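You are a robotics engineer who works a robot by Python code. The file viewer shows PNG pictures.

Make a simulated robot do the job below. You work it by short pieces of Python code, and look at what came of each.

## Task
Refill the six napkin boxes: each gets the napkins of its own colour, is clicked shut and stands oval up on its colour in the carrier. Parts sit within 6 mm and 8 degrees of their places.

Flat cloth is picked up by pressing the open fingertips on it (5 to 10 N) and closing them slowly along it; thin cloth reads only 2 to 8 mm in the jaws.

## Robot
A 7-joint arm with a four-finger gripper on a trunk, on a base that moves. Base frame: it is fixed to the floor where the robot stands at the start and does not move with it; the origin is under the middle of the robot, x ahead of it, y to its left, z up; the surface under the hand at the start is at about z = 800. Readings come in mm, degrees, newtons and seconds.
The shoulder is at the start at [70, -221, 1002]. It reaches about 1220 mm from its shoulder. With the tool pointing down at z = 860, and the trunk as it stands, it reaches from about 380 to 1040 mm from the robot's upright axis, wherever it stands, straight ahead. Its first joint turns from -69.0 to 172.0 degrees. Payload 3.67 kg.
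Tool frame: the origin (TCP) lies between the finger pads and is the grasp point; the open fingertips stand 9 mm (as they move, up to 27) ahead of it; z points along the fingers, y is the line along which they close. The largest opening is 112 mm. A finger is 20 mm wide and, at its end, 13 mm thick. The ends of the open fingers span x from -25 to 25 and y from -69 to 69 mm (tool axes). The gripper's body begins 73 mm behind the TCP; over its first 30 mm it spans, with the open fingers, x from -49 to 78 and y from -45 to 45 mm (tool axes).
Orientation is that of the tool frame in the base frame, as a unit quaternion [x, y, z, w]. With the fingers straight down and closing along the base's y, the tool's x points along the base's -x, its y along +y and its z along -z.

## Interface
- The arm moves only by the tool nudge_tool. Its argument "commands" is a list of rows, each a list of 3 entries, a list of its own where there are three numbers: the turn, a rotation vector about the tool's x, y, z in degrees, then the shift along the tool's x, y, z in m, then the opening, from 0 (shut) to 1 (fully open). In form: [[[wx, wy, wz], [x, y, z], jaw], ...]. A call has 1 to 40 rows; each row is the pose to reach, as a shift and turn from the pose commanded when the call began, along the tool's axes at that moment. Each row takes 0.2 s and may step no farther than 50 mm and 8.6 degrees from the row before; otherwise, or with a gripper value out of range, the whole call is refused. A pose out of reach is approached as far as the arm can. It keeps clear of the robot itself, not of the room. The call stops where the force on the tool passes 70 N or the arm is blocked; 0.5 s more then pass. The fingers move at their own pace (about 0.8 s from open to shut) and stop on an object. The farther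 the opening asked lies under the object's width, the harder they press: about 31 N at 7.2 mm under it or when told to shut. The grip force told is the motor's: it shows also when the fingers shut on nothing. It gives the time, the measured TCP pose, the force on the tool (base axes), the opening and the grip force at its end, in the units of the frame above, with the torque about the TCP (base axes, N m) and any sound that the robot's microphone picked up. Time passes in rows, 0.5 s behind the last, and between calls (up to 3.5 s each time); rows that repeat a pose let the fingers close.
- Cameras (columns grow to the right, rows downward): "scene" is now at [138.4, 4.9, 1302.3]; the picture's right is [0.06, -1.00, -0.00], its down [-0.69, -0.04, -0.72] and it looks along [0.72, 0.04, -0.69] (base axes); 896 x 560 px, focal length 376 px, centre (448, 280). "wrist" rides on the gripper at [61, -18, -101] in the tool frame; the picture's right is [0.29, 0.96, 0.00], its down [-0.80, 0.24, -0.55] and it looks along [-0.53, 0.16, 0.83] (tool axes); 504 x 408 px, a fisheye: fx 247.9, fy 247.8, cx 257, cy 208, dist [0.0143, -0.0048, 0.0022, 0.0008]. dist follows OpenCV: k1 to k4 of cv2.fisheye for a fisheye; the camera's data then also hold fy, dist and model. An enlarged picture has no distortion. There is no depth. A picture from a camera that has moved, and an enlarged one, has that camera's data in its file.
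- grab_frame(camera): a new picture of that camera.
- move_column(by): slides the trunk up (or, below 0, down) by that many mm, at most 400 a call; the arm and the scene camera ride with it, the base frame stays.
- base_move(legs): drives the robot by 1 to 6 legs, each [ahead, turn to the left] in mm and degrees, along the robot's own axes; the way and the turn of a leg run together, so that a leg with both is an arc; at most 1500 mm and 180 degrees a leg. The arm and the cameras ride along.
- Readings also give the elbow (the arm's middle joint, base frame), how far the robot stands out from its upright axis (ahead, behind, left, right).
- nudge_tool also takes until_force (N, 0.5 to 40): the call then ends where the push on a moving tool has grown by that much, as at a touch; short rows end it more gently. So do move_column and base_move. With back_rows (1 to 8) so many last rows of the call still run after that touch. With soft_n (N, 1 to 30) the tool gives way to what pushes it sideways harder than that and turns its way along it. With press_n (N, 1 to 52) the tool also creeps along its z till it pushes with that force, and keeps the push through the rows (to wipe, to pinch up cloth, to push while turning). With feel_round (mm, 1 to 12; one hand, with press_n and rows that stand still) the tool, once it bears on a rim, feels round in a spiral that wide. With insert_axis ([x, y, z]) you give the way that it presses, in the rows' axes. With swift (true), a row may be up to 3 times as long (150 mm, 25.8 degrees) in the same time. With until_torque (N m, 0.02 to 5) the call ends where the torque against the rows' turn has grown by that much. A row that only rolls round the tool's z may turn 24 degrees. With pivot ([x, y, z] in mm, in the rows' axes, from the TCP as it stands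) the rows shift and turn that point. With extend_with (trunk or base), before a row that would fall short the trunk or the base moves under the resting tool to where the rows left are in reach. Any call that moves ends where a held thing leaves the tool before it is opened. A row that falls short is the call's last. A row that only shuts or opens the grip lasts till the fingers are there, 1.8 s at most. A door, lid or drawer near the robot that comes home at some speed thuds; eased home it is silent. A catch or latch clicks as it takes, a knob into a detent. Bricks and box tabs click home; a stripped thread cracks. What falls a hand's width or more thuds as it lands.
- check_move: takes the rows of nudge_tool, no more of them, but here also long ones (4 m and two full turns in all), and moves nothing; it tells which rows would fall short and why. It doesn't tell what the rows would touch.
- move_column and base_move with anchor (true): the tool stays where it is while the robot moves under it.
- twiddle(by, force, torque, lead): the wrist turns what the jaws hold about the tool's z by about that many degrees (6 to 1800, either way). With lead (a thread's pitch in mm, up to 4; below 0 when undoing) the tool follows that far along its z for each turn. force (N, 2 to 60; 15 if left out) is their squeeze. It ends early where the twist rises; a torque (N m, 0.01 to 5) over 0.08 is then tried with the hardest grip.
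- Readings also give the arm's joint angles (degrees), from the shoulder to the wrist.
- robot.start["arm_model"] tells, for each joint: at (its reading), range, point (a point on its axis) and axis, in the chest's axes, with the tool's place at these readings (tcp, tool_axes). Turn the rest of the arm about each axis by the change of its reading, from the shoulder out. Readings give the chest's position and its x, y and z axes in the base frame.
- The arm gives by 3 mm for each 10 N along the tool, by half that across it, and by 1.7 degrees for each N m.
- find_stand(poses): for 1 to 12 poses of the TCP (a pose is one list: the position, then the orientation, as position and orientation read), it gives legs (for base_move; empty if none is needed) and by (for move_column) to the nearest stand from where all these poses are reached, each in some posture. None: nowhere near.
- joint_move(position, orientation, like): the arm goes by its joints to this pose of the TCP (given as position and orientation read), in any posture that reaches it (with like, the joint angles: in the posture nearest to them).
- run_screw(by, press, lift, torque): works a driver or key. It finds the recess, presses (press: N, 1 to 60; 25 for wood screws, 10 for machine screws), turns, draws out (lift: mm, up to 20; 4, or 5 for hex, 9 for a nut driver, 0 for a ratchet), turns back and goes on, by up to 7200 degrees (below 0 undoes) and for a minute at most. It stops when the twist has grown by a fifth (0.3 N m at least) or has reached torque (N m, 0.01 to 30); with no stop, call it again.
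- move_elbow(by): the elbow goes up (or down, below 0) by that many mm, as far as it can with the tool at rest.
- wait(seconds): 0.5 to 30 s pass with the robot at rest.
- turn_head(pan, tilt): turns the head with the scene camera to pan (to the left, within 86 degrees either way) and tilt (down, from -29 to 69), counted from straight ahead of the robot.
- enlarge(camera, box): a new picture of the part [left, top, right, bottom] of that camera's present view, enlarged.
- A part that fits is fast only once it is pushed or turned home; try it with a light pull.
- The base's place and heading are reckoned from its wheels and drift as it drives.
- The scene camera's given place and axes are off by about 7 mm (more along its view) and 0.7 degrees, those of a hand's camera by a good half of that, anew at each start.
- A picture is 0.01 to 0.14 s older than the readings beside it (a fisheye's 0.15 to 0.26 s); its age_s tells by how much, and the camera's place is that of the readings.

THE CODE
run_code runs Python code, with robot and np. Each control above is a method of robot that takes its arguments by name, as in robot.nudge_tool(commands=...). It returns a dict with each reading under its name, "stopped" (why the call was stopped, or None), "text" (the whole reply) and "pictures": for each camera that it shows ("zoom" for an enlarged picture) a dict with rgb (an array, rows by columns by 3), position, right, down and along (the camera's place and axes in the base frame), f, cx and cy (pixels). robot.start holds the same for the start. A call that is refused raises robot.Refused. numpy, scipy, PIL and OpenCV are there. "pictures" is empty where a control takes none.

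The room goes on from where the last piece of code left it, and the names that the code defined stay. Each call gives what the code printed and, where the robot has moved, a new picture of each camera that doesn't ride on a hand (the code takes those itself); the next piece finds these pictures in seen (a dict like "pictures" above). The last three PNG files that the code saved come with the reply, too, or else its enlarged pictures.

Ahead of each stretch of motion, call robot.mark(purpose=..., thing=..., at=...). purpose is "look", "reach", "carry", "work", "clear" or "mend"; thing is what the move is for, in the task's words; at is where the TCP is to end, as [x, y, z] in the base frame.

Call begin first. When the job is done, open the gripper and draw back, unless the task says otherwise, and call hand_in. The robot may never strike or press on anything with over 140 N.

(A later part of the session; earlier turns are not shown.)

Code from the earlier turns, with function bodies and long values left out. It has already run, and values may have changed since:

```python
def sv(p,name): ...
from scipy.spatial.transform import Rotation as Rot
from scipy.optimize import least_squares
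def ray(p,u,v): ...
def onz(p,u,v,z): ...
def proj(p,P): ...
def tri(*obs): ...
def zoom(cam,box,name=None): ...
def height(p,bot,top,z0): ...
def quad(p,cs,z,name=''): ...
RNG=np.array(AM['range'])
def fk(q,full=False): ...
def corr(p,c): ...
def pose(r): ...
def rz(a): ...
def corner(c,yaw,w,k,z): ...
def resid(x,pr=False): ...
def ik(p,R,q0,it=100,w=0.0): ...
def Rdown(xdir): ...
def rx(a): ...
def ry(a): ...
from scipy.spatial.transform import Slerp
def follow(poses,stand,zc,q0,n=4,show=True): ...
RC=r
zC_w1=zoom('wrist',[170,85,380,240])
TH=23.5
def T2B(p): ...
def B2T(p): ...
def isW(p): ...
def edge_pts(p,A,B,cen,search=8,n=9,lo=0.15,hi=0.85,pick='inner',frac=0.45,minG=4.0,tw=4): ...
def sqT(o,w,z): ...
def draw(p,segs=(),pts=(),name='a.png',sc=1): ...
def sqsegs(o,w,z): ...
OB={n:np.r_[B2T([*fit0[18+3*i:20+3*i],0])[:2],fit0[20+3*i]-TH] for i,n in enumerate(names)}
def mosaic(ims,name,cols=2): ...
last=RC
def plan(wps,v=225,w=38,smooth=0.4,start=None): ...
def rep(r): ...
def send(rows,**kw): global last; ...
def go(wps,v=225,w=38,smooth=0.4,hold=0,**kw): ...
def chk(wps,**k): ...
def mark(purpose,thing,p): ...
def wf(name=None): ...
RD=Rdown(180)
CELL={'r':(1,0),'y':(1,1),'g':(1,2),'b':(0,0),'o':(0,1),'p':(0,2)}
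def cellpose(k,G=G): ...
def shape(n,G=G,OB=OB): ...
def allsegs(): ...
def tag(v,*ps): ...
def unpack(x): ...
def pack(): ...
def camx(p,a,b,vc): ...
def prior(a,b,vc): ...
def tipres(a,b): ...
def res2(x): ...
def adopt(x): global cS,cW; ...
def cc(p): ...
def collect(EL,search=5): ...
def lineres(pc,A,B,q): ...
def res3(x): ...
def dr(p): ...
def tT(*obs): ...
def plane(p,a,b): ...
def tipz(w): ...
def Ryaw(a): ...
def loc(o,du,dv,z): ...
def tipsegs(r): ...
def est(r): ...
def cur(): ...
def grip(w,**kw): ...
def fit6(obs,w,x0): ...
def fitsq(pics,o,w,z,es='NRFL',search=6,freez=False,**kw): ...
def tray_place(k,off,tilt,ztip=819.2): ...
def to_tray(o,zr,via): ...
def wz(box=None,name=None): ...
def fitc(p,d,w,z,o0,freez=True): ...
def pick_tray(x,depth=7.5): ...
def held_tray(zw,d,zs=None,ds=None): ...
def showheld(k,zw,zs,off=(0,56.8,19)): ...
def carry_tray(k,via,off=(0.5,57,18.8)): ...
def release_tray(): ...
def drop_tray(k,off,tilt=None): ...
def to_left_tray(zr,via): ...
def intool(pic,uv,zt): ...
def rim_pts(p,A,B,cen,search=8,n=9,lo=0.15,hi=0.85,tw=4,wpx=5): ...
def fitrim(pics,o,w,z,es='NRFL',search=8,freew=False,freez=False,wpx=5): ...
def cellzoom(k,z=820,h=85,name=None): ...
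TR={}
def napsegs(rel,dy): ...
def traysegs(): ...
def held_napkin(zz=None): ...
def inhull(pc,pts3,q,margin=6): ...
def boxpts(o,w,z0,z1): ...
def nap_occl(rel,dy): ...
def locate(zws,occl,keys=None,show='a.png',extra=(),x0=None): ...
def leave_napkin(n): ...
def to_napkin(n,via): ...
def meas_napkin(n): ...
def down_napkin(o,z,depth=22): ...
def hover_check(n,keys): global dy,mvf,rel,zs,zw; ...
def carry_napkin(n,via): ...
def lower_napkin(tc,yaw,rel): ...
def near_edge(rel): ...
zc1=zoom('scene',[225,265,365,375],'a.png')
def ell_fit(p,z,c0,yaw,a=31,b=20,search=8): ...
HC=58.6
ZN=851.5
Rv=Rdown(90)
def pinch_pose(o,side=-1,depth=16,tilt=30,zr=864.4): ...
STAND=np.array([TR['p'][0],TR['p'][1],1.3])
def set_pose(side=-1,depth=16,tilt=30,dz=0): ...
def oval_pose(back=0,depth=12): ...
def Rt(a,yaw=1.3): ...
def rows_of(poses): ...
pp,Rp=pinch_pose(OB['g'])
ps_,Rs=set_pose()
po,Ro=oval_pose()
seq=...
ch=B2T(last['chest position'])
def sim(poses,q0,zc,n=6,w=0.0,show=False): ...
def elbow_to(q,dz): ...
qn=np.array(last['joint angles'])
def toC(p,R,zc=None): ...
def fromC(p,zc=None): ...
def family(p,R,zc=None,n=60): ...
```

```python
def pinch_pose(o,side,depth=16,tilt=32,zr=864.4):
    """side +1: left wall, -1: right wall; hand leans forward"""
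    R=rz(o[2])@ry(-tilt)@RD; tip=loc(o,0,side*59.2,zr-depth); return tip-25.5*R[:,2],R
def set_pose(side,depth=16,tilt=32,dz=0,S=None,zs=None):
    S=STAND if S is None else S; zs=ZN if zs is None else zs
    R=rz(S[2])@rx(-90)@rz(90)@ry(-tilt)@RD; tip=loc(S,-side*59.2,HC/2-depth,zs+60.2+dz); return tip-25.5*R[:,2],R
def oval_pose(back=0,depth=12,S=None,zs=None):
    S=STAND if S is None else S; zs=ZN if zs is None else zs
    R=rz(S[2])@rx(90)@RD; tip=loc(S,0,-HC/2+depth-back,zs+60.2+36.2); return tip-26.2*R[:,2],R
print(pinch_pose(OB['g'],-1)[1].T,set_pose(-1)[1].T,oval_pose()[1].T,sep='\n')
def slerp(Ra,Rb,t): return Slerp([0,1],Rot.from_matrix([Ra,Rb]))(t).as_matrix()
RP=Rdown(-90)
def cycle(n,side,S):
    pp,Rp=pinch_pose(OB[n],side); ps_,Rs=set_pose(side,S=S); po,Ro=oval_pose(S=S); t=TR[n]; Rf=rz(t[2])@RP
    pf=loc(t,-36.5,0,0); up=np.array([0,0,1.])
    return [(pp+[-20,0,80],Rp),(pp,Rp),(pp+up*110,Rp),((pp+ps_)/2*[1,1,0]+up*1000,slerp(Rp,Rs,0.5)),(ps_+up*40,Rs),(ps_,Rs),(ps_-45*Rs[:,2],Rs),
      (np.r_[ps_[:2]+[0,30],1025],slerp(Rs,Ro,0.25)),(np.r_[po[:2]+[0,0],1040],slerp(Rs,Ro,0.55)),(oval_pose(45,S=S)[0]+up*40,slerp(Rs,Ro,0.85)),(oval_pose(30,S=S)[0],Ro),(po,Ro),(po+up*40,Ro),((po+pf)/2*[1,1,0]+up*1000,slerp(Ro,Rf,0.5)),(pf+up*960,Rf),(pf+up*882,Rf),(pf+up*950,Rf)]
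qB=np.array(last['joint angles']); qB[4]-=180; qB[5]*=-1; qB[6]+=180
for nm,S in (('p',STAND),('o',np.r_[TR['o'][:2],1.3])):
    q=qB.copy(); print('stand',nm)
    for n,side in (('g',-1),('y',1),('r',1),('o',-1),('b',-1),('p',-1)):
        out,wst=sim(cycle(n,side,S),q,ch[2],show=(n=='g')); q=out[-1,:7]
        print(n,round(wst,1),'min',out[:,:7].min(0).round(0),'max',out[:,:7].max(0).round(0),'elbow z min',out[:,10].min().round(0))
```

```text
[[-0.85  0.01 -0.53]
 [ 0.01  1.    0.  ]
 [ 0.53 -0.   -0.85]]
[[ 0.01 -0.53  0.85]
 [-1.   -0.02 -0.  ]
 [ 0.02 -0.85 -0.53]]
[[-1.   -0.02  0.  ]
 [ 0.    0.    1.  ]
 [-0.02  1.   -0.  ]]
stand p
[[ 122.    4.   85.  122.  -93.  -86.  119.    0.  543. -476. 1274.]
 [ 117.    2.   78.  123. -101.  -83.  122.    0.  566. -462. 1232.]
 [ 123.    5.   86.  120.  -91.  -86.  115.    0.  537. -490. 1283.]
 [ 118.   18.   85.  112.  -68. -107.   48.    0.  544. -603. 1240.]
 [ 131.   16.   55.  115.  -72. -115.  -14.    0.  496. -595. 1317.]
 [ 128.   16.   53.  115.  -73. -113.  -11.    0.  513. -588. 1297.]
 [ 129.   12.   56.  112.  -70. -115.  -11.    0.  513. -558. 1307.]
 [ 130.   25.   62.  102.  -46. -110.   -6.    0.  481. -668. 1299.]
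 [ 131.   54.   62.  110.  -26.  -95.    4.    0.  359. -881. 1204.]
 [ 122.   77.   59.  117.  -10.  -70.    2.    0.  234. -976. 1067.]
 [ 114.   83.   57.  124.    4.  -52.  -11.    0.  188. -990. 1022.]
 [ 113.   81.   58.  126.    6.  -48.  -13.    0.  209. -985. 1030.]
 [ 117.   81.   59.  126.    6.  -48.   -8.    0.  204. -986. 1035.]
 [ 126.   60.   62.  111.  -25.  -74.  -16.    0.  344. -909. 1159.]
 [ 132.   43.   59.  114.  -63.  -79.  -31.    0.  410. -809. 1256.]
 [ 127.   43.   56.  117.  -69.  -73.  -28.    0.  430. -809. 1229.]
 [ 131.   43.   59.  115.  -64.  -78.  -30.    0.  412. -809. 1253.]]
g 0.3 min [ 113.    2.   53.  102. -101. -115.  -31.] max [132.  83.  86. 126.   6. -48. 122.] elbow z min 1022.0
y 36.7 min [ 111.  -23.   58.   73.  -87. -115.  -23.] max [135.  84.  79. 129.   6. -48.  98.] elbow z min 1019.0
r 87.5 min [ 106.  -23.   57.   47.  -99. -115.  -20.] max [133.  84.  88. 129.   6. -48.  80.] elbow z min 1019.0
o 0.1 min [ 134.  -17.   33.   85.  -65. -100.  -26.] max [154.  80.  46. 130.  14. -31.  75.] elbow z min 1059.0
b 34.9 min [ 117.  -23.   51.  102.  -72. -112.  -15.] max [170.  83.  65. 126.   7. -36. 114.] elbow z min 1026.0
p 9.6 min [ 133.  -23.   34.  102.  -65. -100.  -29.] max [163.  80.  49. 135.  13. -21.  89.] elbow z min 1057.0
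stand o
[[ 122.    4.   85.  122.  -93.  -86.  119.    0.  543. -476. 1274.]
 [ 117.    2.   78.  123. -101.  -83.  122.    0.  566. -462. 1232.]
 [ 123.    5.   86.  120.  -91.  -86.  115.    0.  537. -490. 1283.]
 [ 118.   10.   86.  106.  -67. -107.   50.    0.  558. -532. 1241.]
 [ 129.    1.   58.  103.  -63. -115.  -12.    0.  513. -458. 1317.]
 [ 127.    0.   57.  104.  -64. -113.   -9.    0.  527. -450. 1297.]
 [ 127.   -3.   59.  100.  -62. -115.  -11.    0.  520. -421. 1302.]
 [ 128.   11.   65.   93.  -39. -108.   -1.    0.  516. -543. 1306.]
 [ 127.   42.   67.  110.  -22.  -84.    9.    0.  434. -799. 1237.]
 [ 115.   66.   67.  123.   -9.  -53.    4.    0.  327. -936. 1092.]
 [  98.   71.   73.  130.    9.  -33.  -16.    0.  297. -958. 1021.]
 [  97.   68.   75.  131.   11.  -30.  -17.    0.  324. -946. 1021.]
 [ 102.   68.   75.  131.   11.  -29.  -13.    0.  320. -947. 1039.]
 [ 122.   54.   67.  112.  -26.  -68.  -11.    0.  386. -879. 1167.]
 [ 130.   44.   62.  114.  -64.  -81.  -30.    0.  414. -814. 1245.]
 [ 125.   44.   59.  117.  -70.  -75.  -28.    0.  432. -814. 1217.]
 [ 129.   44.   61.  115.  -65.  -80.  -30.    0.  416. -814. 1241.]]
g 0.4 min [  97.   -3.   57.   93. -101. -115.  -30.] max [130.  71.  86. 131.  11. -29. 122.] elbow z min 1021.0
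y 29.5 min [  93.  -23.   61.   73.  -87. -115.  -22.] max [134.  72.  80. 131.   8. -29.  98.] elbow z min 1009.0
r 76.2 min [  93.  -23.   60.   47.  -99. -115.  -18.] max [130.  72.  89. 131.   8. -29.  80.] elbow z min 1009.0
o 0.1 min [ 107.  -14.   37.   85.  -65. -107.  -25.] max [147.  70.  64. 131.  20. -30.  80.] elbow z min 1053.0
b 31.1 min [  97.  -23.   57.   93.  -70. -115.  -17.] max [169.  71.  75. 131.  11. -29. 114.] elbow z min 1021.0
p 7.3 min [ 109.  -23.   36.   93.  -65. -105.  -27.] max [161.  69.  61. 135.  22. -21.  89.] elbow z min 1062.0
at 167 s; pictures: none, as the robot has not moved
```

```python
def ik(p,R,q0,it=100,w=0.0):
    q=np.array(q0,float)
    for k in range(it):
        pp,RR,pts,axs=fk(q,True)
        e=np.r_[(p-pp)/300,Rot.from_matrix(R@RR.T).as_rotvec()]
        if np.linalg.norm(e)<3e-4: break
        J=np.vstack([np.cross(axs,pp-pts).T/300,axs.T]); free=np.ones(7,bool)
        for _ in range(3):
            Jf=J*free; dq=Jf.T@np.linalg.solve(Jf@Jf.T+1e-3*np.eye(6),e)
            bad=((q<=RNG[:,0]+1e-6)&(dq<0))|((q>=RNG[:,1]-1e-6)&(dq>0))
            if not bad.any(): break
            free&=~bad
        m=np.abs(dq).max()
        if m>0.3: dq*=0.3/m
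        q=np.clip(q+np.degrees(dq),RNG[:,0],RNG[:,1])
    return q,np.linalg.norm(p-pp),np.degrees(np.linalg.norm(e[3:]))
TILT=33
def pinch_pose(o,side,depth=16,zr=864.4):
    """side -1: near wall, +1: far wall; hand leans left"""
    R=rz(o[2])@rx(TILT)@RP; tip=loc(o,side*59.2,0,zr-depth); return tip-25.5*R[:,2],R
def set_pose(side,depth=16,dz=0):
    R=rz(STAND[2])@rx(TILT-90)@RP; tip=loc(STAND,side*59.2,HC/2-depth,ZN+60.2+dz); return tip-25.5*R[:,2],R
def oval_pose(back=0,depth=12,side=1):
    R=rz(STAND[2])@rx(90)@Rv; tip=loc(STAND,side*35.7,-HC/2+depth-back,ZN+60.2); return tip-26.2*R[:,2],R
def Rr(a,roll,yaw=1.3): return rz(yaw)@rx(a)@Rdown(-90-roll)
up=np.array([0,0,1.])
def cycle(n,side):
    pp,Rp=pinch_pose(OB[n],side); ps_,Rs=set_pose(side); po,Ro=oval_pose(); t=TR[n]; Rf=rz(t[2])@RP
    pf=loc(t,-36.5,0,0)
    return [(pp+[0,-20,70],Rp),(pp,Rp),(pp+up*110,Rp),((pp+ps_)/2*[1,1,0]+up*1000,slerp(Rp,Rs,0.5)),(ps_+up*40,Rs),(ps_,Rs),(ps_-45*Rs[:,2],Rs),
      (np.r_[ps_[:2]+[20,20],1025],Rr(-25,35)),(np.r_[po[:2]+[0,10],1040],Rr(20,90)),(oval_pose(45)[0]+up*50,Rr(68,155)),(oval_pose(30)[0],Ro),(po,Ro),(po+up*50,Ro),((po+pf)/2*[1,1,0]+up*1000,Rr(45,90)),(pf+up*960,Rf),(pf+up*882,Rf),(pf+up*950,Rf)]
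print(Rr(90,180)-oval_pose()[1])
qB=np.array(last['joint angles']); qB[4]-=180; qB[5]*=-1; qB[6]+=180
q=sim([((540,-100,950),Rdown(225))],qB,ch[2])[0][-1,:7]
for n,side in (('g',-1),('y',1),('r',-1),('o',-1),('b',-1),('p',-1)):
    out,wst=sim(cycle(n,side),q,ch[2],show=(n in 'gr')); q=out[-1,:7]
    print(n,round(wst,1),'min',out[:,:7].min(0).round(0),'max',out[:,:7].max(0).round(0),'elbow z min',out[:,10].min().round(0))
```

```text
[[-0.  0.  0.]
 [-0.  0.  0.]
 [ 0.  0.  0.]]
[[  96.   17.  100.  124.  -89.  -66.   20.    0.  601. -597. 1062.]
 [  92.   15.   95.  124.  -97.  -63.   22.    0.  608. -579. 1023.]
 [  98.   15.  103.  121.  -86.  -67.   20.    0.  603. -575. 1086.]
 [ 112.   20.   96.  120.  -63. -103.   11.    0.  561. -620. 1194.]
 [ 132.   19.   61.  129.  -63. -115.    0.    0.  482. -615. 1327.]
 [ 129.   18.   59.  129.  -65. -112.    3.    0.  502. -604. 1306.]
 [ 130.   14.   62.  126.  -61. -114.    2.    0.  500. -573. 1320.]
 [ 139.   32.   66.  125.  -58.  -98.   23.    0.  409. -723. 1341.]
 [ 139.   58.   61.  119.  -50.  -75.   53.    0.  307. -902. 1219.]
 [ 127.   79.   54.  120.  -19.  -55.   78.    0.  213. -982. 1064.]
 [ 114.   78.   52.  119.    9.  -53.   71.    0.  231. -980. 1037.]
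 [ 113.   76.   53.  121.   11.  -50.   69.    0.  250. -974. 1043.]
 [ 117.   77.   54.  121.   10.  -49.   75.    0.  240. -976. 1052.]
 [ 129.   65.   62.  118.  -38.  -58.   38.    0.  302. -934. 1148.]
 [ 126.   45.   67.  114.  -66.  -84.  -28.    0.  423. -823. 1218.]
 [ 121.   45.   64.  117.  -72.  -78.  -26.    0.  438. -824. 1189.]
 [ 125.   45.   67.  115.  -67.  -83.  -28.    0.  425. -823. 1215.]]
g 0.1 min [  92.   14.   52.  114.  -97. -115.  -28.] max [139.  79. 103. 129.  11. -49.  78.] elbow z min 1023.0
y 0.1 min [ 103.   -2.   44.   73.  -71. -110.  -22.] max [146.  77.  84. 121.  14. -48.  75.] elbow z min 1055.0
[[ 109.   -1.   77.   73.  -55.  -53.  -24.    0.  591. -432. 1166.]
 [ 105.   -3.   74.   72.  -57.  -49.  -24.    0.  599. -411. 1130.]
 [ 111.   -3.   79.   69.  -53.  -56.  -24.    0.  583. -411. 1180.]
 [ 131.    8.   67.   98.  -53.  -84.  -14.    0.  498. -515. 1335.]
 [ 143.   12.   50.  129.  -60. -103.   -7.    0.  425. -554. 1401.]
 [ 140.   10.   49.  129.  -61. -100.   -4.    0.  450. -539. 1382.]
 [ 141.    7.   52.  126.  -57. -102.   -5.    0.  443. -515. 1392.]
 [ 151.   26.   53.  125.  -52.  -87.   15.    0.  347. -675. 1416.]
 [ 154.   51.   41.  119.  -41.  -67.   44.    0.  271. -867. 1302.]
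 [ 146.   74.   31.  120.  -11.  -53.   70.    0.  213. -972. 1119.]
 [ 129.   74.   34.  119.   16.  -54.   64.    0.  242. -972. 1080.]
 [ 127.   72.   36.  121.   19.  -51.   62.    0.  262. -964. 1089.]
 [ 132.   73.   36.  121.   18.  -51.   68.    0.  247. -967. 1099.]
 [ 141.   45.   46.  120.  -22.  -39.   32.    0.  361. -825. 1288.]
 [ 132.   12.   61.  102.  -51.  -69.  -20.    0.  491. -557. 1335.]
 [ 128.   11.   58.  105.  -55.  -62.  -18.    0.  515. -544. 1308.]
 [ 132.   12.   61.  102.  -51.  -68.  -20.    0.  494. -556. 1332.]]
r 0.1 min [ 105.   -3.   31.   69.  -61. -103.  -24.] max [154.  74.  79. 129.  19. -39.  70.] elbow z min 1080.0
o 0.1 min [109.   3.  20.  80. -59. -97. -35.] max [161.  71.  73. 130.  23. -42.  63.] elbow z min 1110.0
b 0.1 min [133.  -8.  17. 107. -58. -95. -13.] max [162.  70.  72. 129.  25. -19.  62.] elbow z min 1118.0
p 0.1 min [122.  -1.  12. 103. -62. -91. -28.] max [165.  67.  67. 135.  28. -31.  58.] elbow z min 1142.0
at 167 s; pictures: none, as the robot has not moved
```

```python
p,R=cur(); p1=np.array([p[0]-10,p[1]+15,975.])
q1=sim([(p1,R)],last['joint angles'],ch[2])[0][-1,:7]
pp,Rp=pinch_pose(OB['g'],-1); p2=pp+[0,-25,100]
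q2=q1.copy(); q2[4]-=180; q2[5]*=-1; q2[6]+=180
q2=sim([(p2,Rdown(225)),(p2,Rp)],q2,ch[2])[0][-1,:7]
q2=ik(*toC(p2,Rp),q2)[0]; print(q1.round(0),q2.round(0))
for t in np.linspace(0,1,9):
    a,b,pts,_=fk(q1*(1-t)+q2*t,True); print(fromC(a).round(0),b[:,2].round(2),fromC(pts[5]).round(0),fromC(pts[3]).round(0))
```

```text
[113.  18.  90. 114. 113.  88. -86.] [ 96.  17. 104. 123. -87. -69.  20.]
[ 554. -124.  975.] [-0.  0. -1.] [ 554. -124. 1196.] [ 563. -605. 1201.]
[617. -35. 999.] [ 0.32  0.4  -0.86] [ 545. -123. 1189.] [ 570. -604. 1184.]
[ 634.   41. 1071.] [ 0.44  0.74 -0.51] [ 536. -123. 1183.] [ 576. -603. 1167.]
[ 592.   86. 1148.] [ 0.29  0.95 -0.13] [ 528. -124. 1177.] [ 582. -602. 1151.]
[ 509.   95. 1187.] [-0.05  1.    0.07] [ 519. -125. 1172.] [ 587. -600. 1133.]
[ 425.   77. 1167.] [-0.38  0.92  0.  ] [ 511. -127. 1167.] [ 592. -599. 1116.]
[ 385.   46. 1098.] [-0.53  0.8  -0.29] [ 503. -130. 1163.] [ 596. -598. 1099.]
[ 410.   15. 1018.] [-0.38  0.67 -0.64] [ 495. -134. 1159.] [ 599. -597. 1081.]
[489. -17. 970.] [ 0.01  0.54 -0.84] [ 488. -138. 1156.] [ 602. -596. 1063.]
at 167 s; pictures: none, as the robot has not moved
```

```python
qm=np.array([109,17,94,116,100,32,-72.]); a,b=fk(qm); pm=fromC(a); Rm=rz(0.15)@b; print(pm,b.T)
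for t in np.linspace(0,1,7):
    a,b,pts,_=fk(qm*(1-t)+q2*t,True); P=fromC(a); d=(p2-pm)/np.linalg.norm(p2-pm); s_=np.clip((P-pm)@d,0,np.linalg.norm(p2-pm)); print(P.round(0),round(np.linalg.norm(P-pm-s_*d)))
p,R=cur()
wps=[(p+[0,0,30],None,None,60),(p+[0,0,70],None,None,160),(pm,Rm,20)]
chk(wps)
```

```text
[ 517.96   75.77 1073.58] [[-1.   -0.01  0.09]
 [ 0.07  0.52  0.85]
 [-0.05  0.86 -0.51]]
[ 518.   76. 1074.] 0
[ 516.  102. 1144.] 75
[ 459.   94. 1190.] 132
[ 389.   63. 1176.] 165
[ 356.   28. 1103.] 166
[ 392.    2. 1017.] 106
[489. -17. 970.] 0
14 rows; every row is in reach
at 167 s; pictures: scene
```

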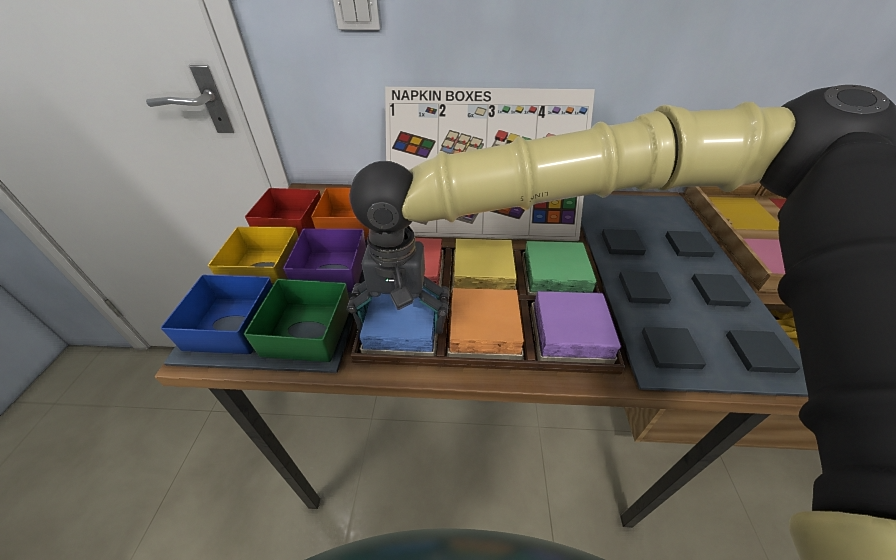

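```python
mark('reach','green box cover',pp)
go(wps)
def jmove(p,R,like):
    global last
    last=robot.joint_move(position=T2B(p).round(1).tolist(),orientation=Rot.from_matrix(rz(TH)@R).as_quat().round(5).tolist(),like=np.round(like,1).tolist()); rep(last)
p2=pp+[0,-18,70]; q2=ik(*toC(p2,Rp),q2)[0]
jmove(p2,Rp,q2)
wz(None,'a.png'); zoom('scene',[345,215,635,385],'b.png');
```

```text
t 169.7 T [ 518.9    78.39 1072.2 ] x [-1.   -0.01  0.09] z [-0.05  0.85 -0.52] F [0.45 0.02 0.5 ] Tq [-0.    0.02 -0.01] w 20.2 gf 0.1 stop None q [100.  15. 103. 116.  93.  42. -70.]
   >> joints allow a turn about the tool's z of: [290.0, -100.0]
t 175.7 T [489.07  -9.51 940.  ] x [-0.   -0.84 -0.55] z [ 0.    0.55 -0.84] F [-0.49 -0.88  0.  ] Tq [-0.02  0.04 -0.03] w 20.2 gf 0.0 stop None q [ 98.  18.  98. 124. -88. -62.  20.]
at 176 s; pictures: scene, a.png, b.png
```

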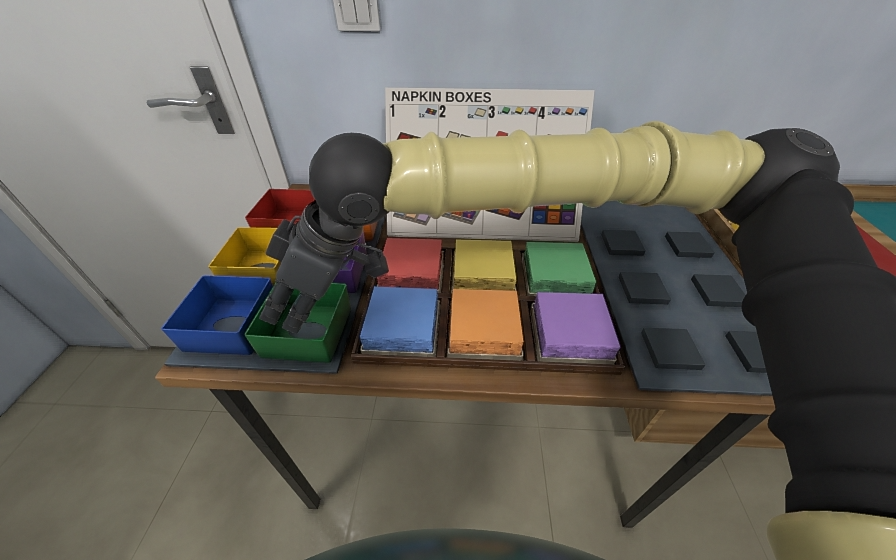

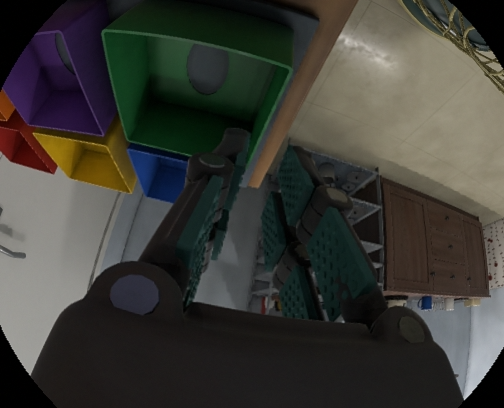

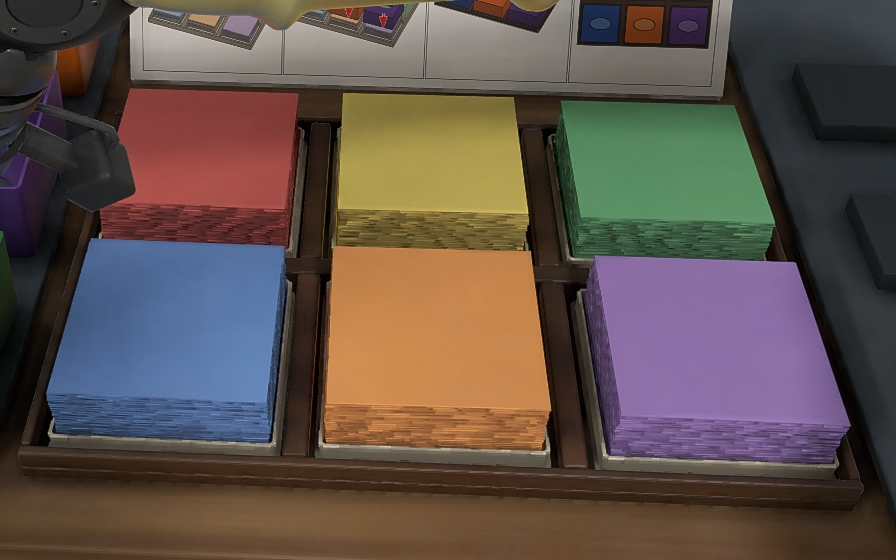

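```python
print(robot.check_move(commands=rows_of(cycle('g',-1)))['text'])
zz=wz([90,10,320,200]); o,z,md,obs=fitsq([zz],OB['g'],120.2,864.4,freez=True,search=9,pick='max'); print(o,z,md,OB['g'])
draw(cc(zz),sqsegs(o,120.2,z),[x for _,_,_,q in obs for x in q],name='a.png',sc=2)
NP={}; ims=[]
for k in CELL:
    zs=cellzoom(k,860,80); o_,z_,md,obs=fitsq([zs],TR[k],108.9,851.5,search=12); NP[k]=o_
    print(k,o_,o_-TR[k],md); ims.append(draw(cc(zs),sqsegs(o_,108.9,851.5)+sqsegs(TR[k],114.9,820.5),[x for _,_,_,q in obs for x in q],name=None))
mosaic(ims,'b.png',2)
```

```text
every row is in reach
[547.98  23.19  -0.68] 863.9220011993993 0.18 [548.23  21.49  -0.42]
r [ 701.43 -133.76    0.51] [-0.58 -0.55 -0.85] 0.3
y [ 706.11 -271.92    1.67] [-2.09  0.56  0.5 ] 0.15
g [ 708.13 -410.33    1.47] [-1.47 -0.04  0.37] 0.43
b [ 562.92 -137.58    0.52] [-1.91 -0.36 -0.5 ] 0.71
o [ 567.21 -274.37    1.75] [-0.79  0.2   0.3 ] 0.3
p [ 569.14 -417.24    0.93] [-0.62 -0.36 -0.43] 0.26
at 176 s; pictures: scene, a.png, b.png
```

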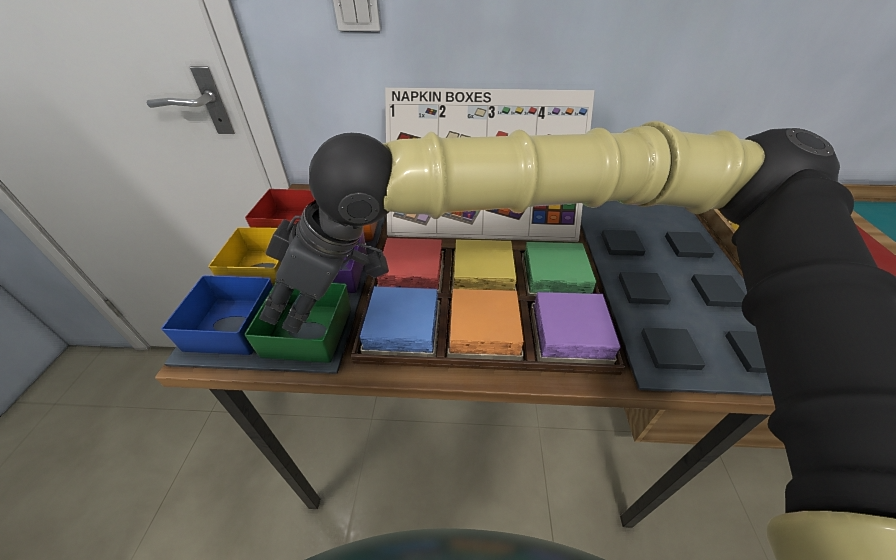

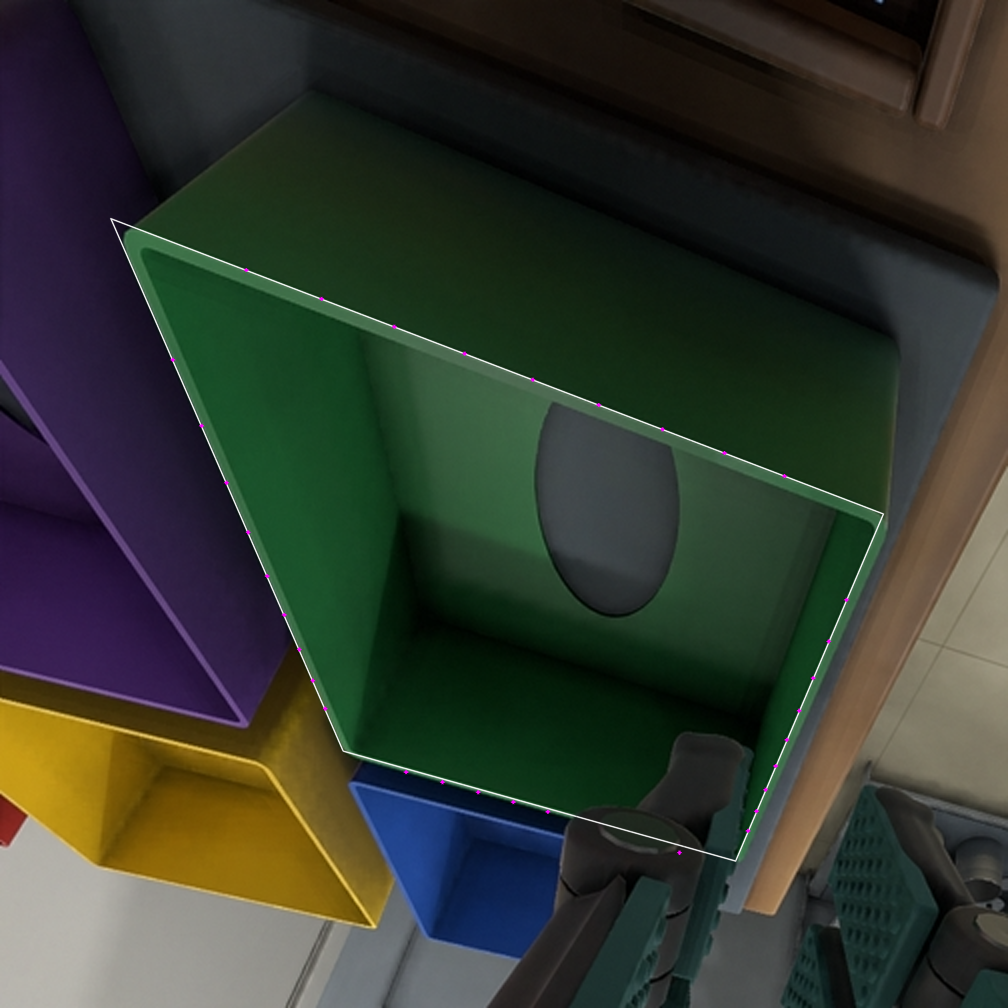

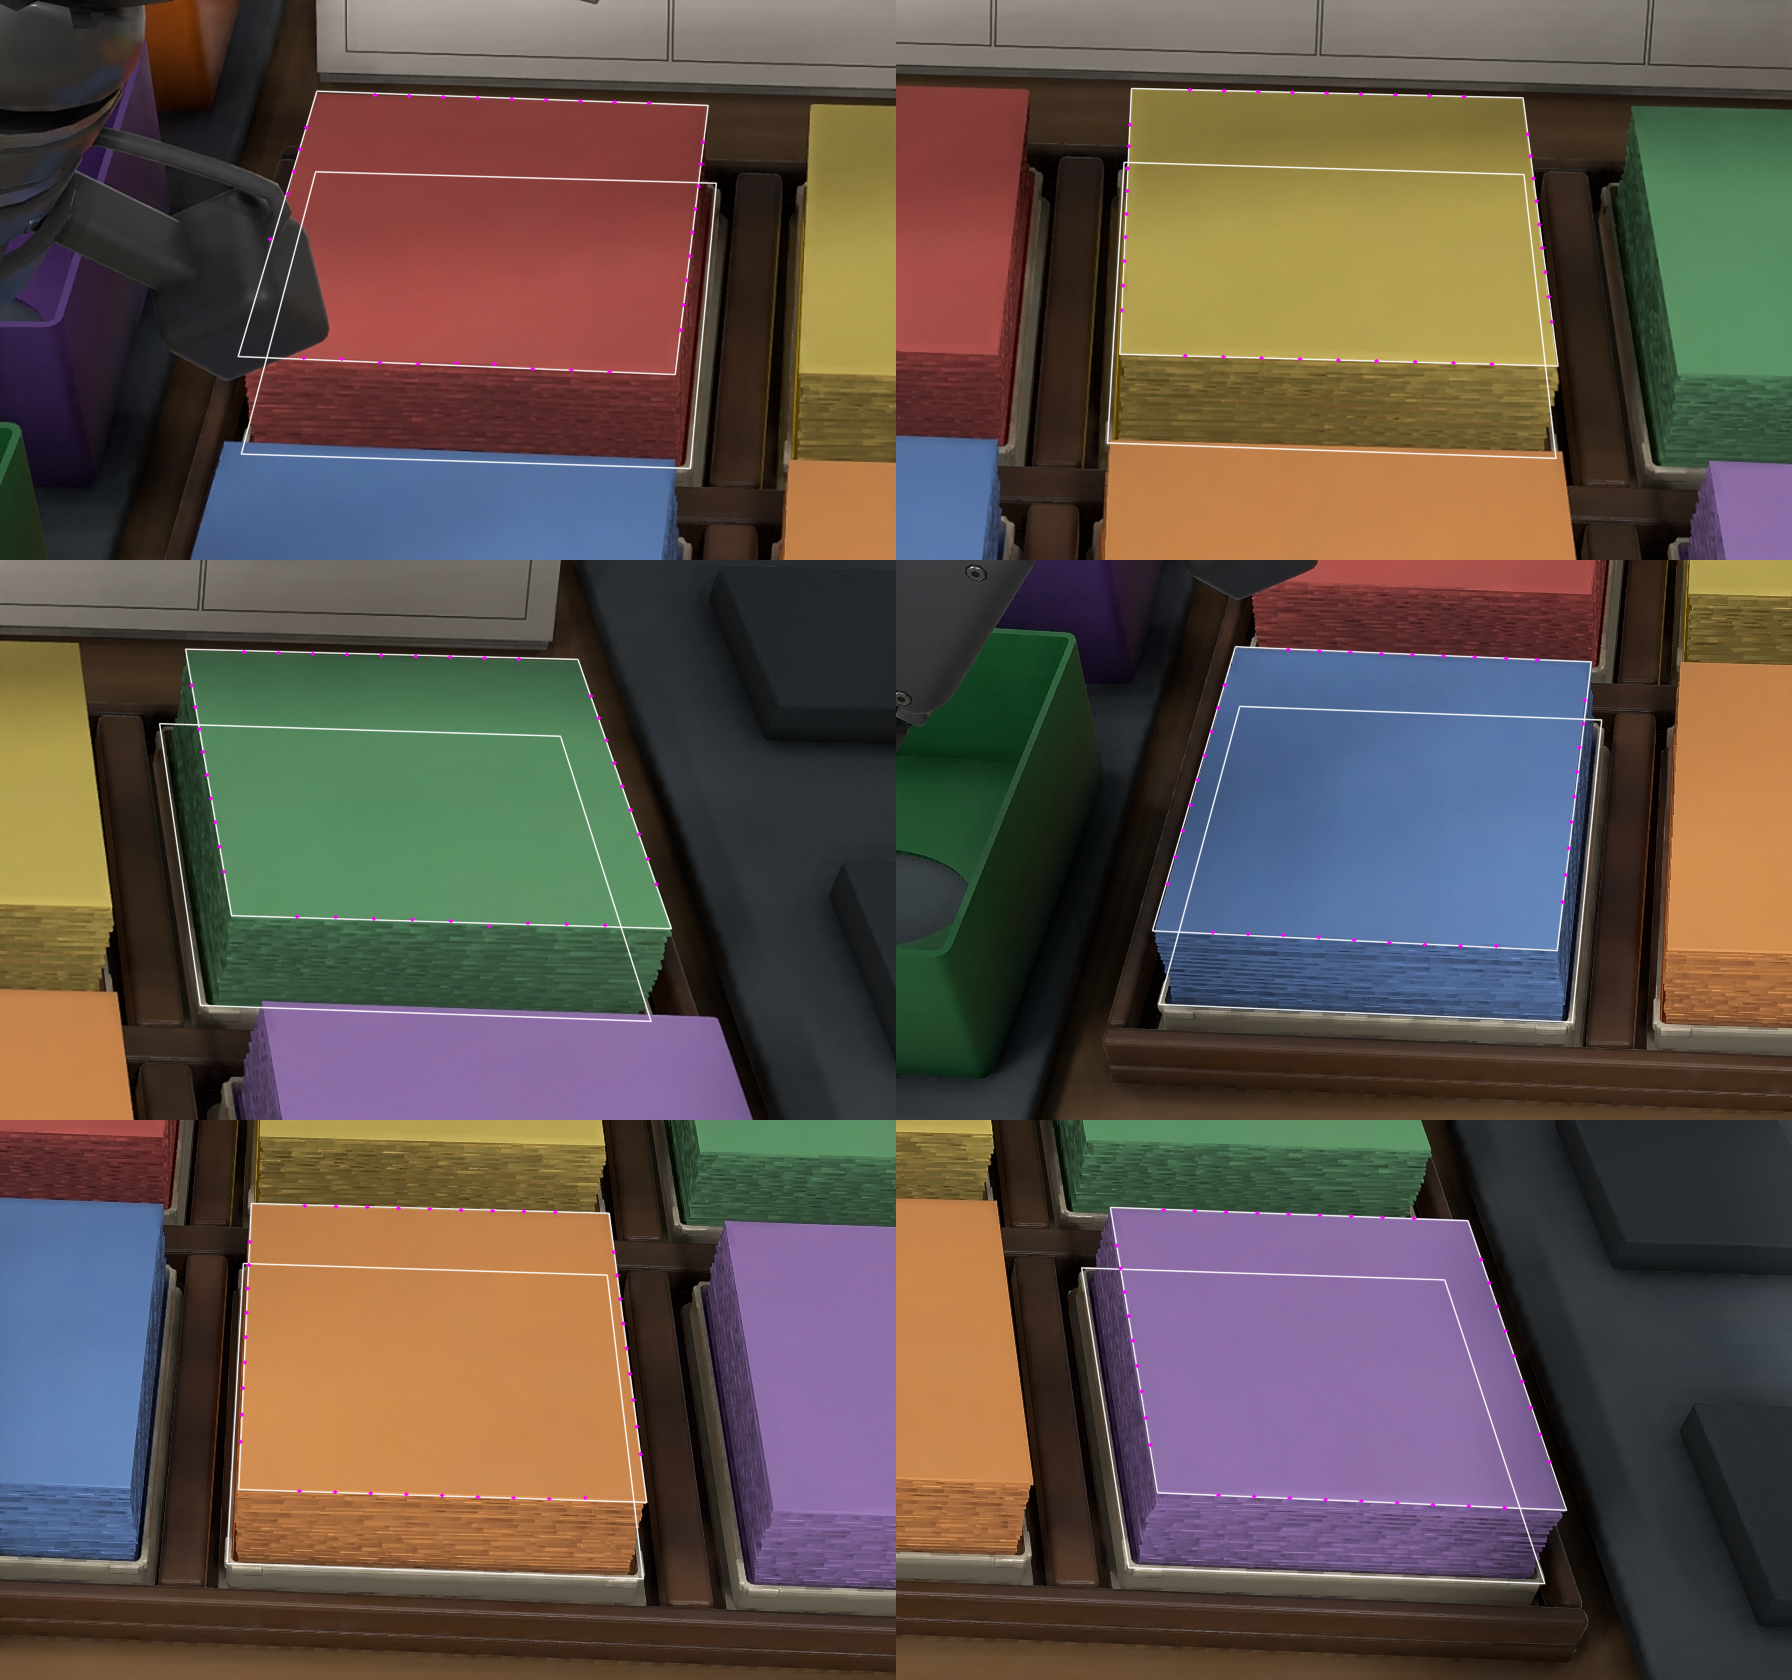

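```python
ZN=850.8
def pinch_cover(o,z,side,jaw=20):
    pp,Rp=pinch_pose(o,side,zr=z)
    go([(pp+[0,-4,36],Rp,jaw,110),(pp,None,None,55)],smooth=0.3)
    if last['stopped'] or np.linalg.norm(last['force'])>4: raise RuntimeError('touch')
    grip(0)
pinch_cover(o,z,-1)
wz(None,'a.png'); zoom('scene',[230,230,400,380],'b.png');
```

```text
t 177.3 T [489.07   8.05 868.1 ] x [-0.01 -0.84 -0.54] z [ 0.01  0.54 -0.84] F [ 0.71 -0.63 -0.3 ] Tq [-0.01  0.03 -0.04] w 20.2 gf 0.0 stop None q [ 95.  15.  92. 124. -97. -60.  23.]
   >> joints allow a turn about the tool's z of: [150.0, -190.0]
t 177.9 T [488.21  10.83 868.5 ] x [-0.01 -0.84 -0.54] z [ 0.01  0.54 -0.84] F [-0.13  0.71  1.4 ] Tq [-0.06 -0.06  0.03] w 2.4 gf 26.6 stop None q [ 95.  15.  92. 124. -97. -60.  23.]
   >> mean force: [0.12, 0.17, 0.13]
   >> joints allow a turn about the tool's z of: [150.0, -190.0]
at 178 s; pictures: scene, a.png, b.png
```

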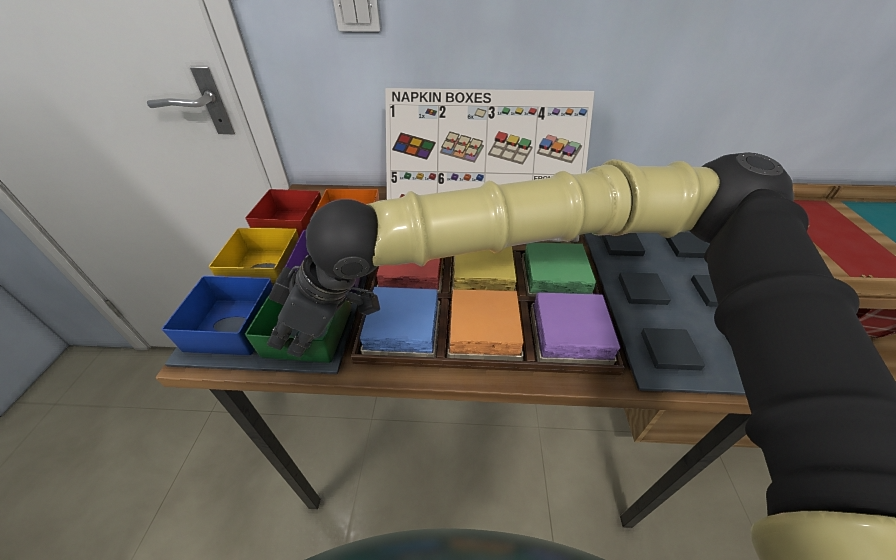

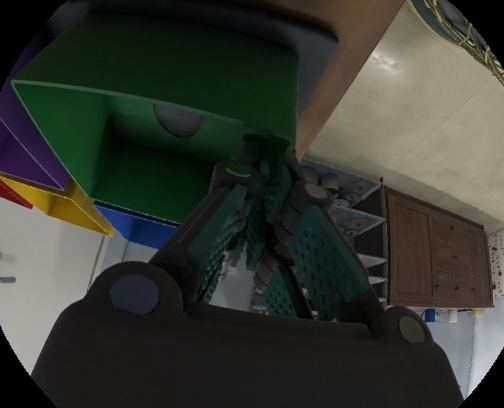

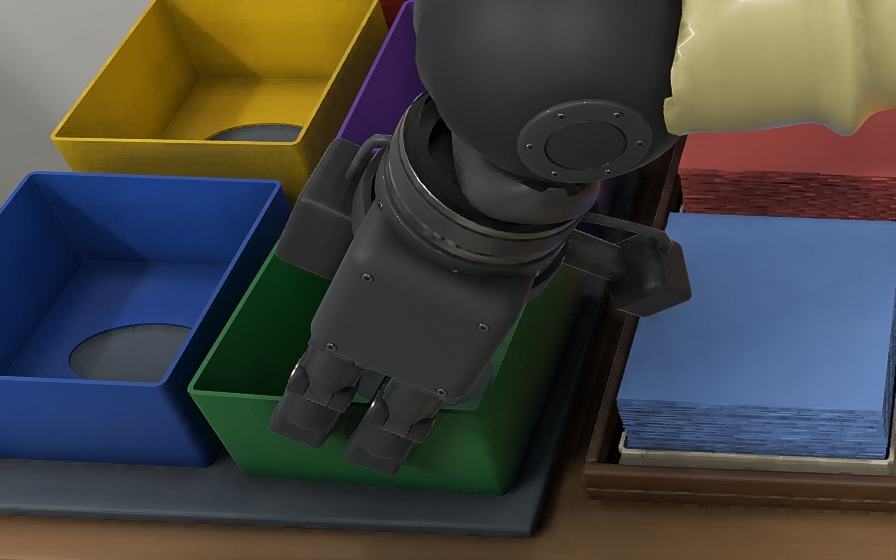

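```python
DONE=set(); SRC=set('bgypor')
def boxpoints(lo,hi,n=5):
    g=np.stack(np.meshgrid(*[np.linspace(a,b,n) for a,b in zip(lo,hi)],indexing='ij'),-1).reshape(-1,3); return g[((g==lo)|(g==hi)).sum(1)>=2]
def handpts(w): return np.vstack([boxpoints([-49,-45,-135],[78,45,-73]),boxpoints([45,-45,-135],[100,10,-85]),boxpoints([-55,-55,-275],[55,55,-135]),boxpoints([-25,-w/2-22,-73],[25,w/2+22,-15])])
def tippts(w): return boxpoints([-25,-w/2-13,-15],[25,w/2+13,tipz(w)])
def obstacles(stand=False):
    ob={'cell '+k:(TR[k],120.4 if k in DONE else 110,(806,867.5 if k in DONE else 851)) for k in TR}
    ob.update({'cover '+k:(OB[k],120.4,(805,864.4)) for k in SRC})
    ob={k:(o,np.array([-w/2,-w/2,z[0]]),np.array([w/2,w/2,z[1]])) for k,(o,w,z) in ob.items()}
    ob['table']=(np.array([750,-280,1.2]),np.array([-295,-520,700]),np.array([300,520,806]))
    ob['pedestals']=(np.array([686,-638,1.2]),np.array([-175,-105,800]),np.array([175,105,822]))
    ob['shelf']=(np.array([900,-1100,1.2]),np.array([-200,-310,700]),np.array([200,310,832]))
    if stand: ob['standing']=(STAND,np.array([-60.2,-HC/2,ZN]),np.array([60.2,HC/2,ZN+120.4]))
    return ob
def clearance(path,pts,ob,label=''):
    res={}
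    for i,(p,R) in enumerate(path):
        P=p+pts@R.T
        for k,(o,lo,hi) in ob.items():
            Q=(P-[o[0],o[1],0])@rz(o[2]); d=np.linalg.norm(np.maximum(np.maximum(lo-Q,Q-hi),0),axis=1).min()
            if d<res.get(k,(1e9,))[0]: res[k]=(round(d),i)
        m=(P[:,1]>-500)&(P[:,1]<-50)&(P[:,2]<1075)
        if m.any():
            d=((821+(P[m,2]-806)*0.62-P[m,0])*0.85).min()
            if d<res.get('sheet',(1e9,))[0]: res['sheet']=(round(d),i)
    print(label,len(path),sorted(((v[0],v[1],k) for k,v in res.items()))[:4])
def cover_pts_pinch(side):
    pp,Rp=pinch_pose([0,0,0],side); return (boxpoints([-60.2,-60.2,864.4-HC],[60.2,60.2,864.4],7)-pp)@Rp
def carry_wps(side):
    p,R=cur(); ps_,Rs=set_pose(side); a=p+up*85; b=ps_+up*55
    return [(p+up*15,None,None,70),(a,None,None,170),((a*0.6+b*0.4)*[1,1,0]+up*990,slerp(R,Rs,0.4),None),(b+[0,25,8],slerp(R,Rs,0.93),None),(ps_+up*35,Rs,None,120),(ps_+up*9,None,None,70)]
SRC.discard('g')
wps=carry_wps(-1); rows,path=plan(wps)
clearance(path[3:],cover_pts_pinch(-1),obstacles(),'cover'); clearance(path,handpts(2),obstacles(),'hand'); chk(wps)
```

```text
cover 17 [(9, 16, 'cell p'), (20, 0, 'cover b'), (26, 16, 'cell g'), (28, 0, 'cover p')]
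hand 20 [(39, 0, 'cell b'), (65, 0, 'table'), (70, 19, 'cell p'), (75, 19, 'cell o')]
20 rows; every row is in reach
at 178 s; pictures: scene
```

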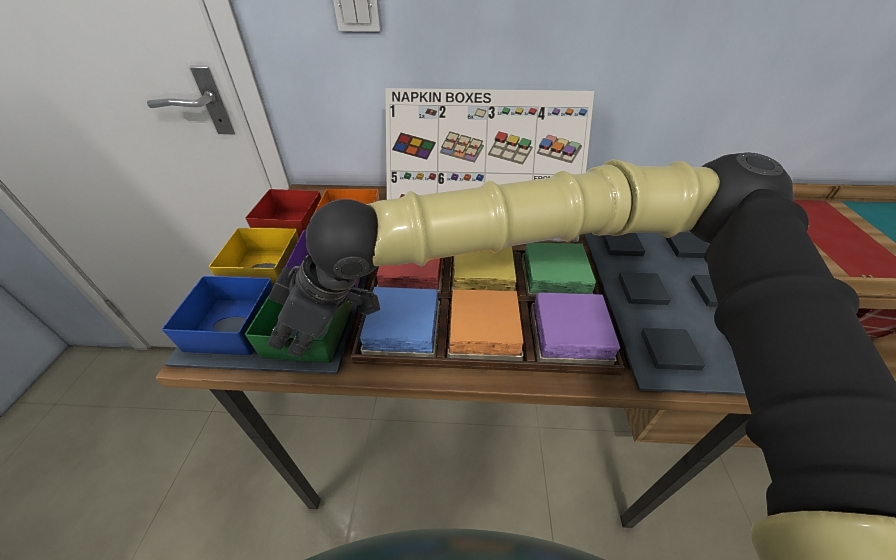

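```python
mark('carry','green box cover, onto its side for turning over',set_pose(-1)[0])
go(wps)
def coversegs_pinch(side):
    p,R=cur(); pp,Rp=pinch_pose([0,0,0],side); S=[]
    c=[[p+R@(Rp.T@(np.array([a*60.2,b*60.2,z])-pp)) for a,b in ((1,1),(1,-1),(-1,-1),(-1,1))] for z in (864.4,864.4-HC)]
    for i in range(4): S+=[(c[0][i],c[0][(i+1)%4]),(c[1][i],c[1][(i+1)%4]),(c[0][i],c[1][i])]
    return [(T2B(a),T2B(b)) for a,b in S]
zs=zoom('scene',[480,215,720,375]); draw(cc(zs),coversegs_pinch(-1),name='a.png')
zw=wz(); draw(cc(zw),coversegs_pinch(-1),name='b.png',sc=2);
```

```text
t 182.4 T [ 510.33 -383.94  934.6 ] x [ 0.02 -0.55  0.84] z [ 0.01 -0.84 -0.55] F [ 1.08 -0.03 -0.1 ] Tq [0.04 0.04 0.02] w 2.4 gf 26.6 stop None q [143.   8.  47. 129. -60. -97.  -7.]
   >> joints allow a turn about the tool's z of: [120.0, -170.0]
at 182 s; pictures: scene, a.png, b.png
```

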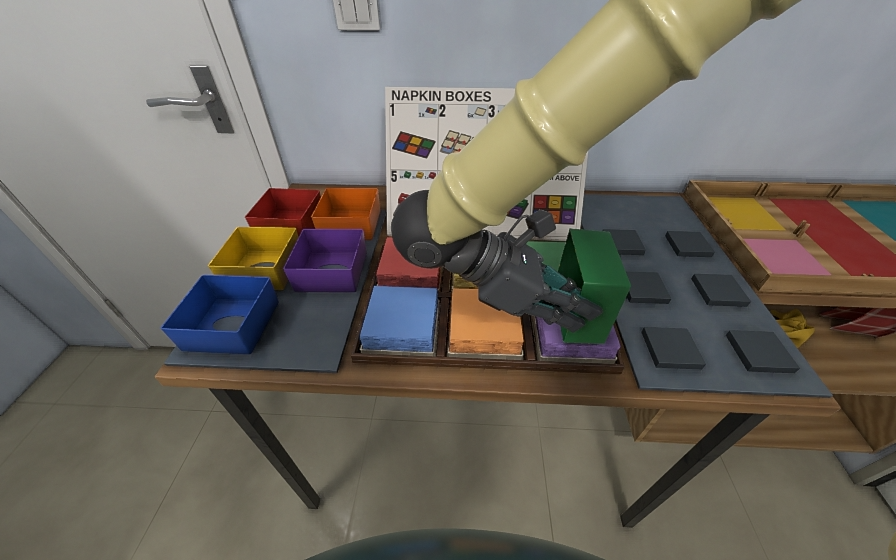

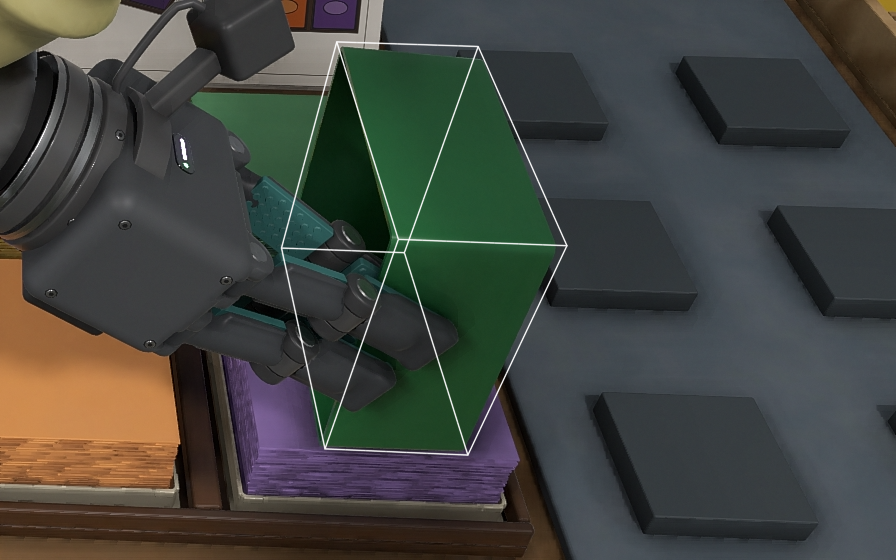

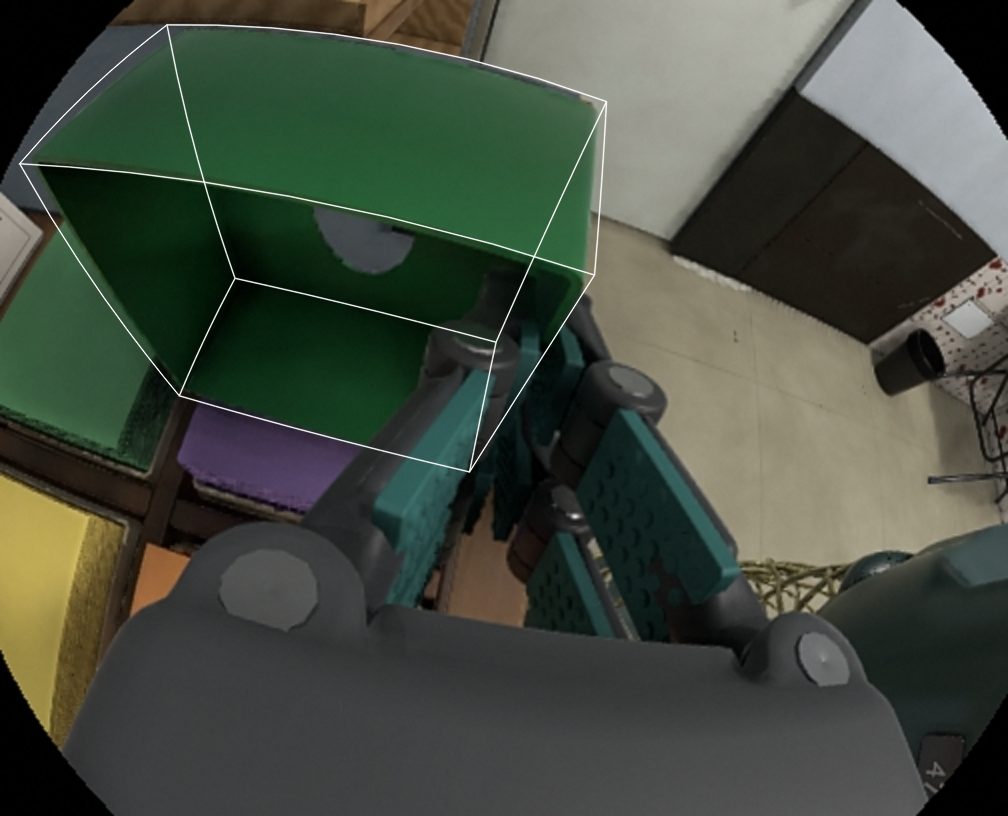

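```python
ps_,Rs=set_pose(-1)
go([(ps_-up*3,Rs,None)],v=20,smooth=0.2,until_force=3)
zs=zoom('scene',[480,215,720,375]); draw(cc(zs),coversegs_pinch(-1),name='a.png'); print(ps_)
```

```text
t 183.9 T [ 507.81 -386.22  925.  ] x [ 0.01 -0.54  0.84] z [ 0.02 -0.84 -0.54] F [0.2  0.46 0.6 ] Tq [-0.01 -0.02 -0.03] w 2.4 gf 26.0 stop stopped in row 5: the force on the tool changed by as much as was asked; the commanded pose now lies on the row's line, as far along as the tool got q [143.   7.  46. 129. -60. -96.  -6.]
   >> joints allow a turn about the tool's z of: [120.0, -170.0]
   >> stopped in row 5: the force on the tool changed by as much as was asked; the commanded pose now lies on the row's line, as far along as the tool got
[ 509.78 -383.55  924.89]
at 184 s; pictures: scene, a.png
```

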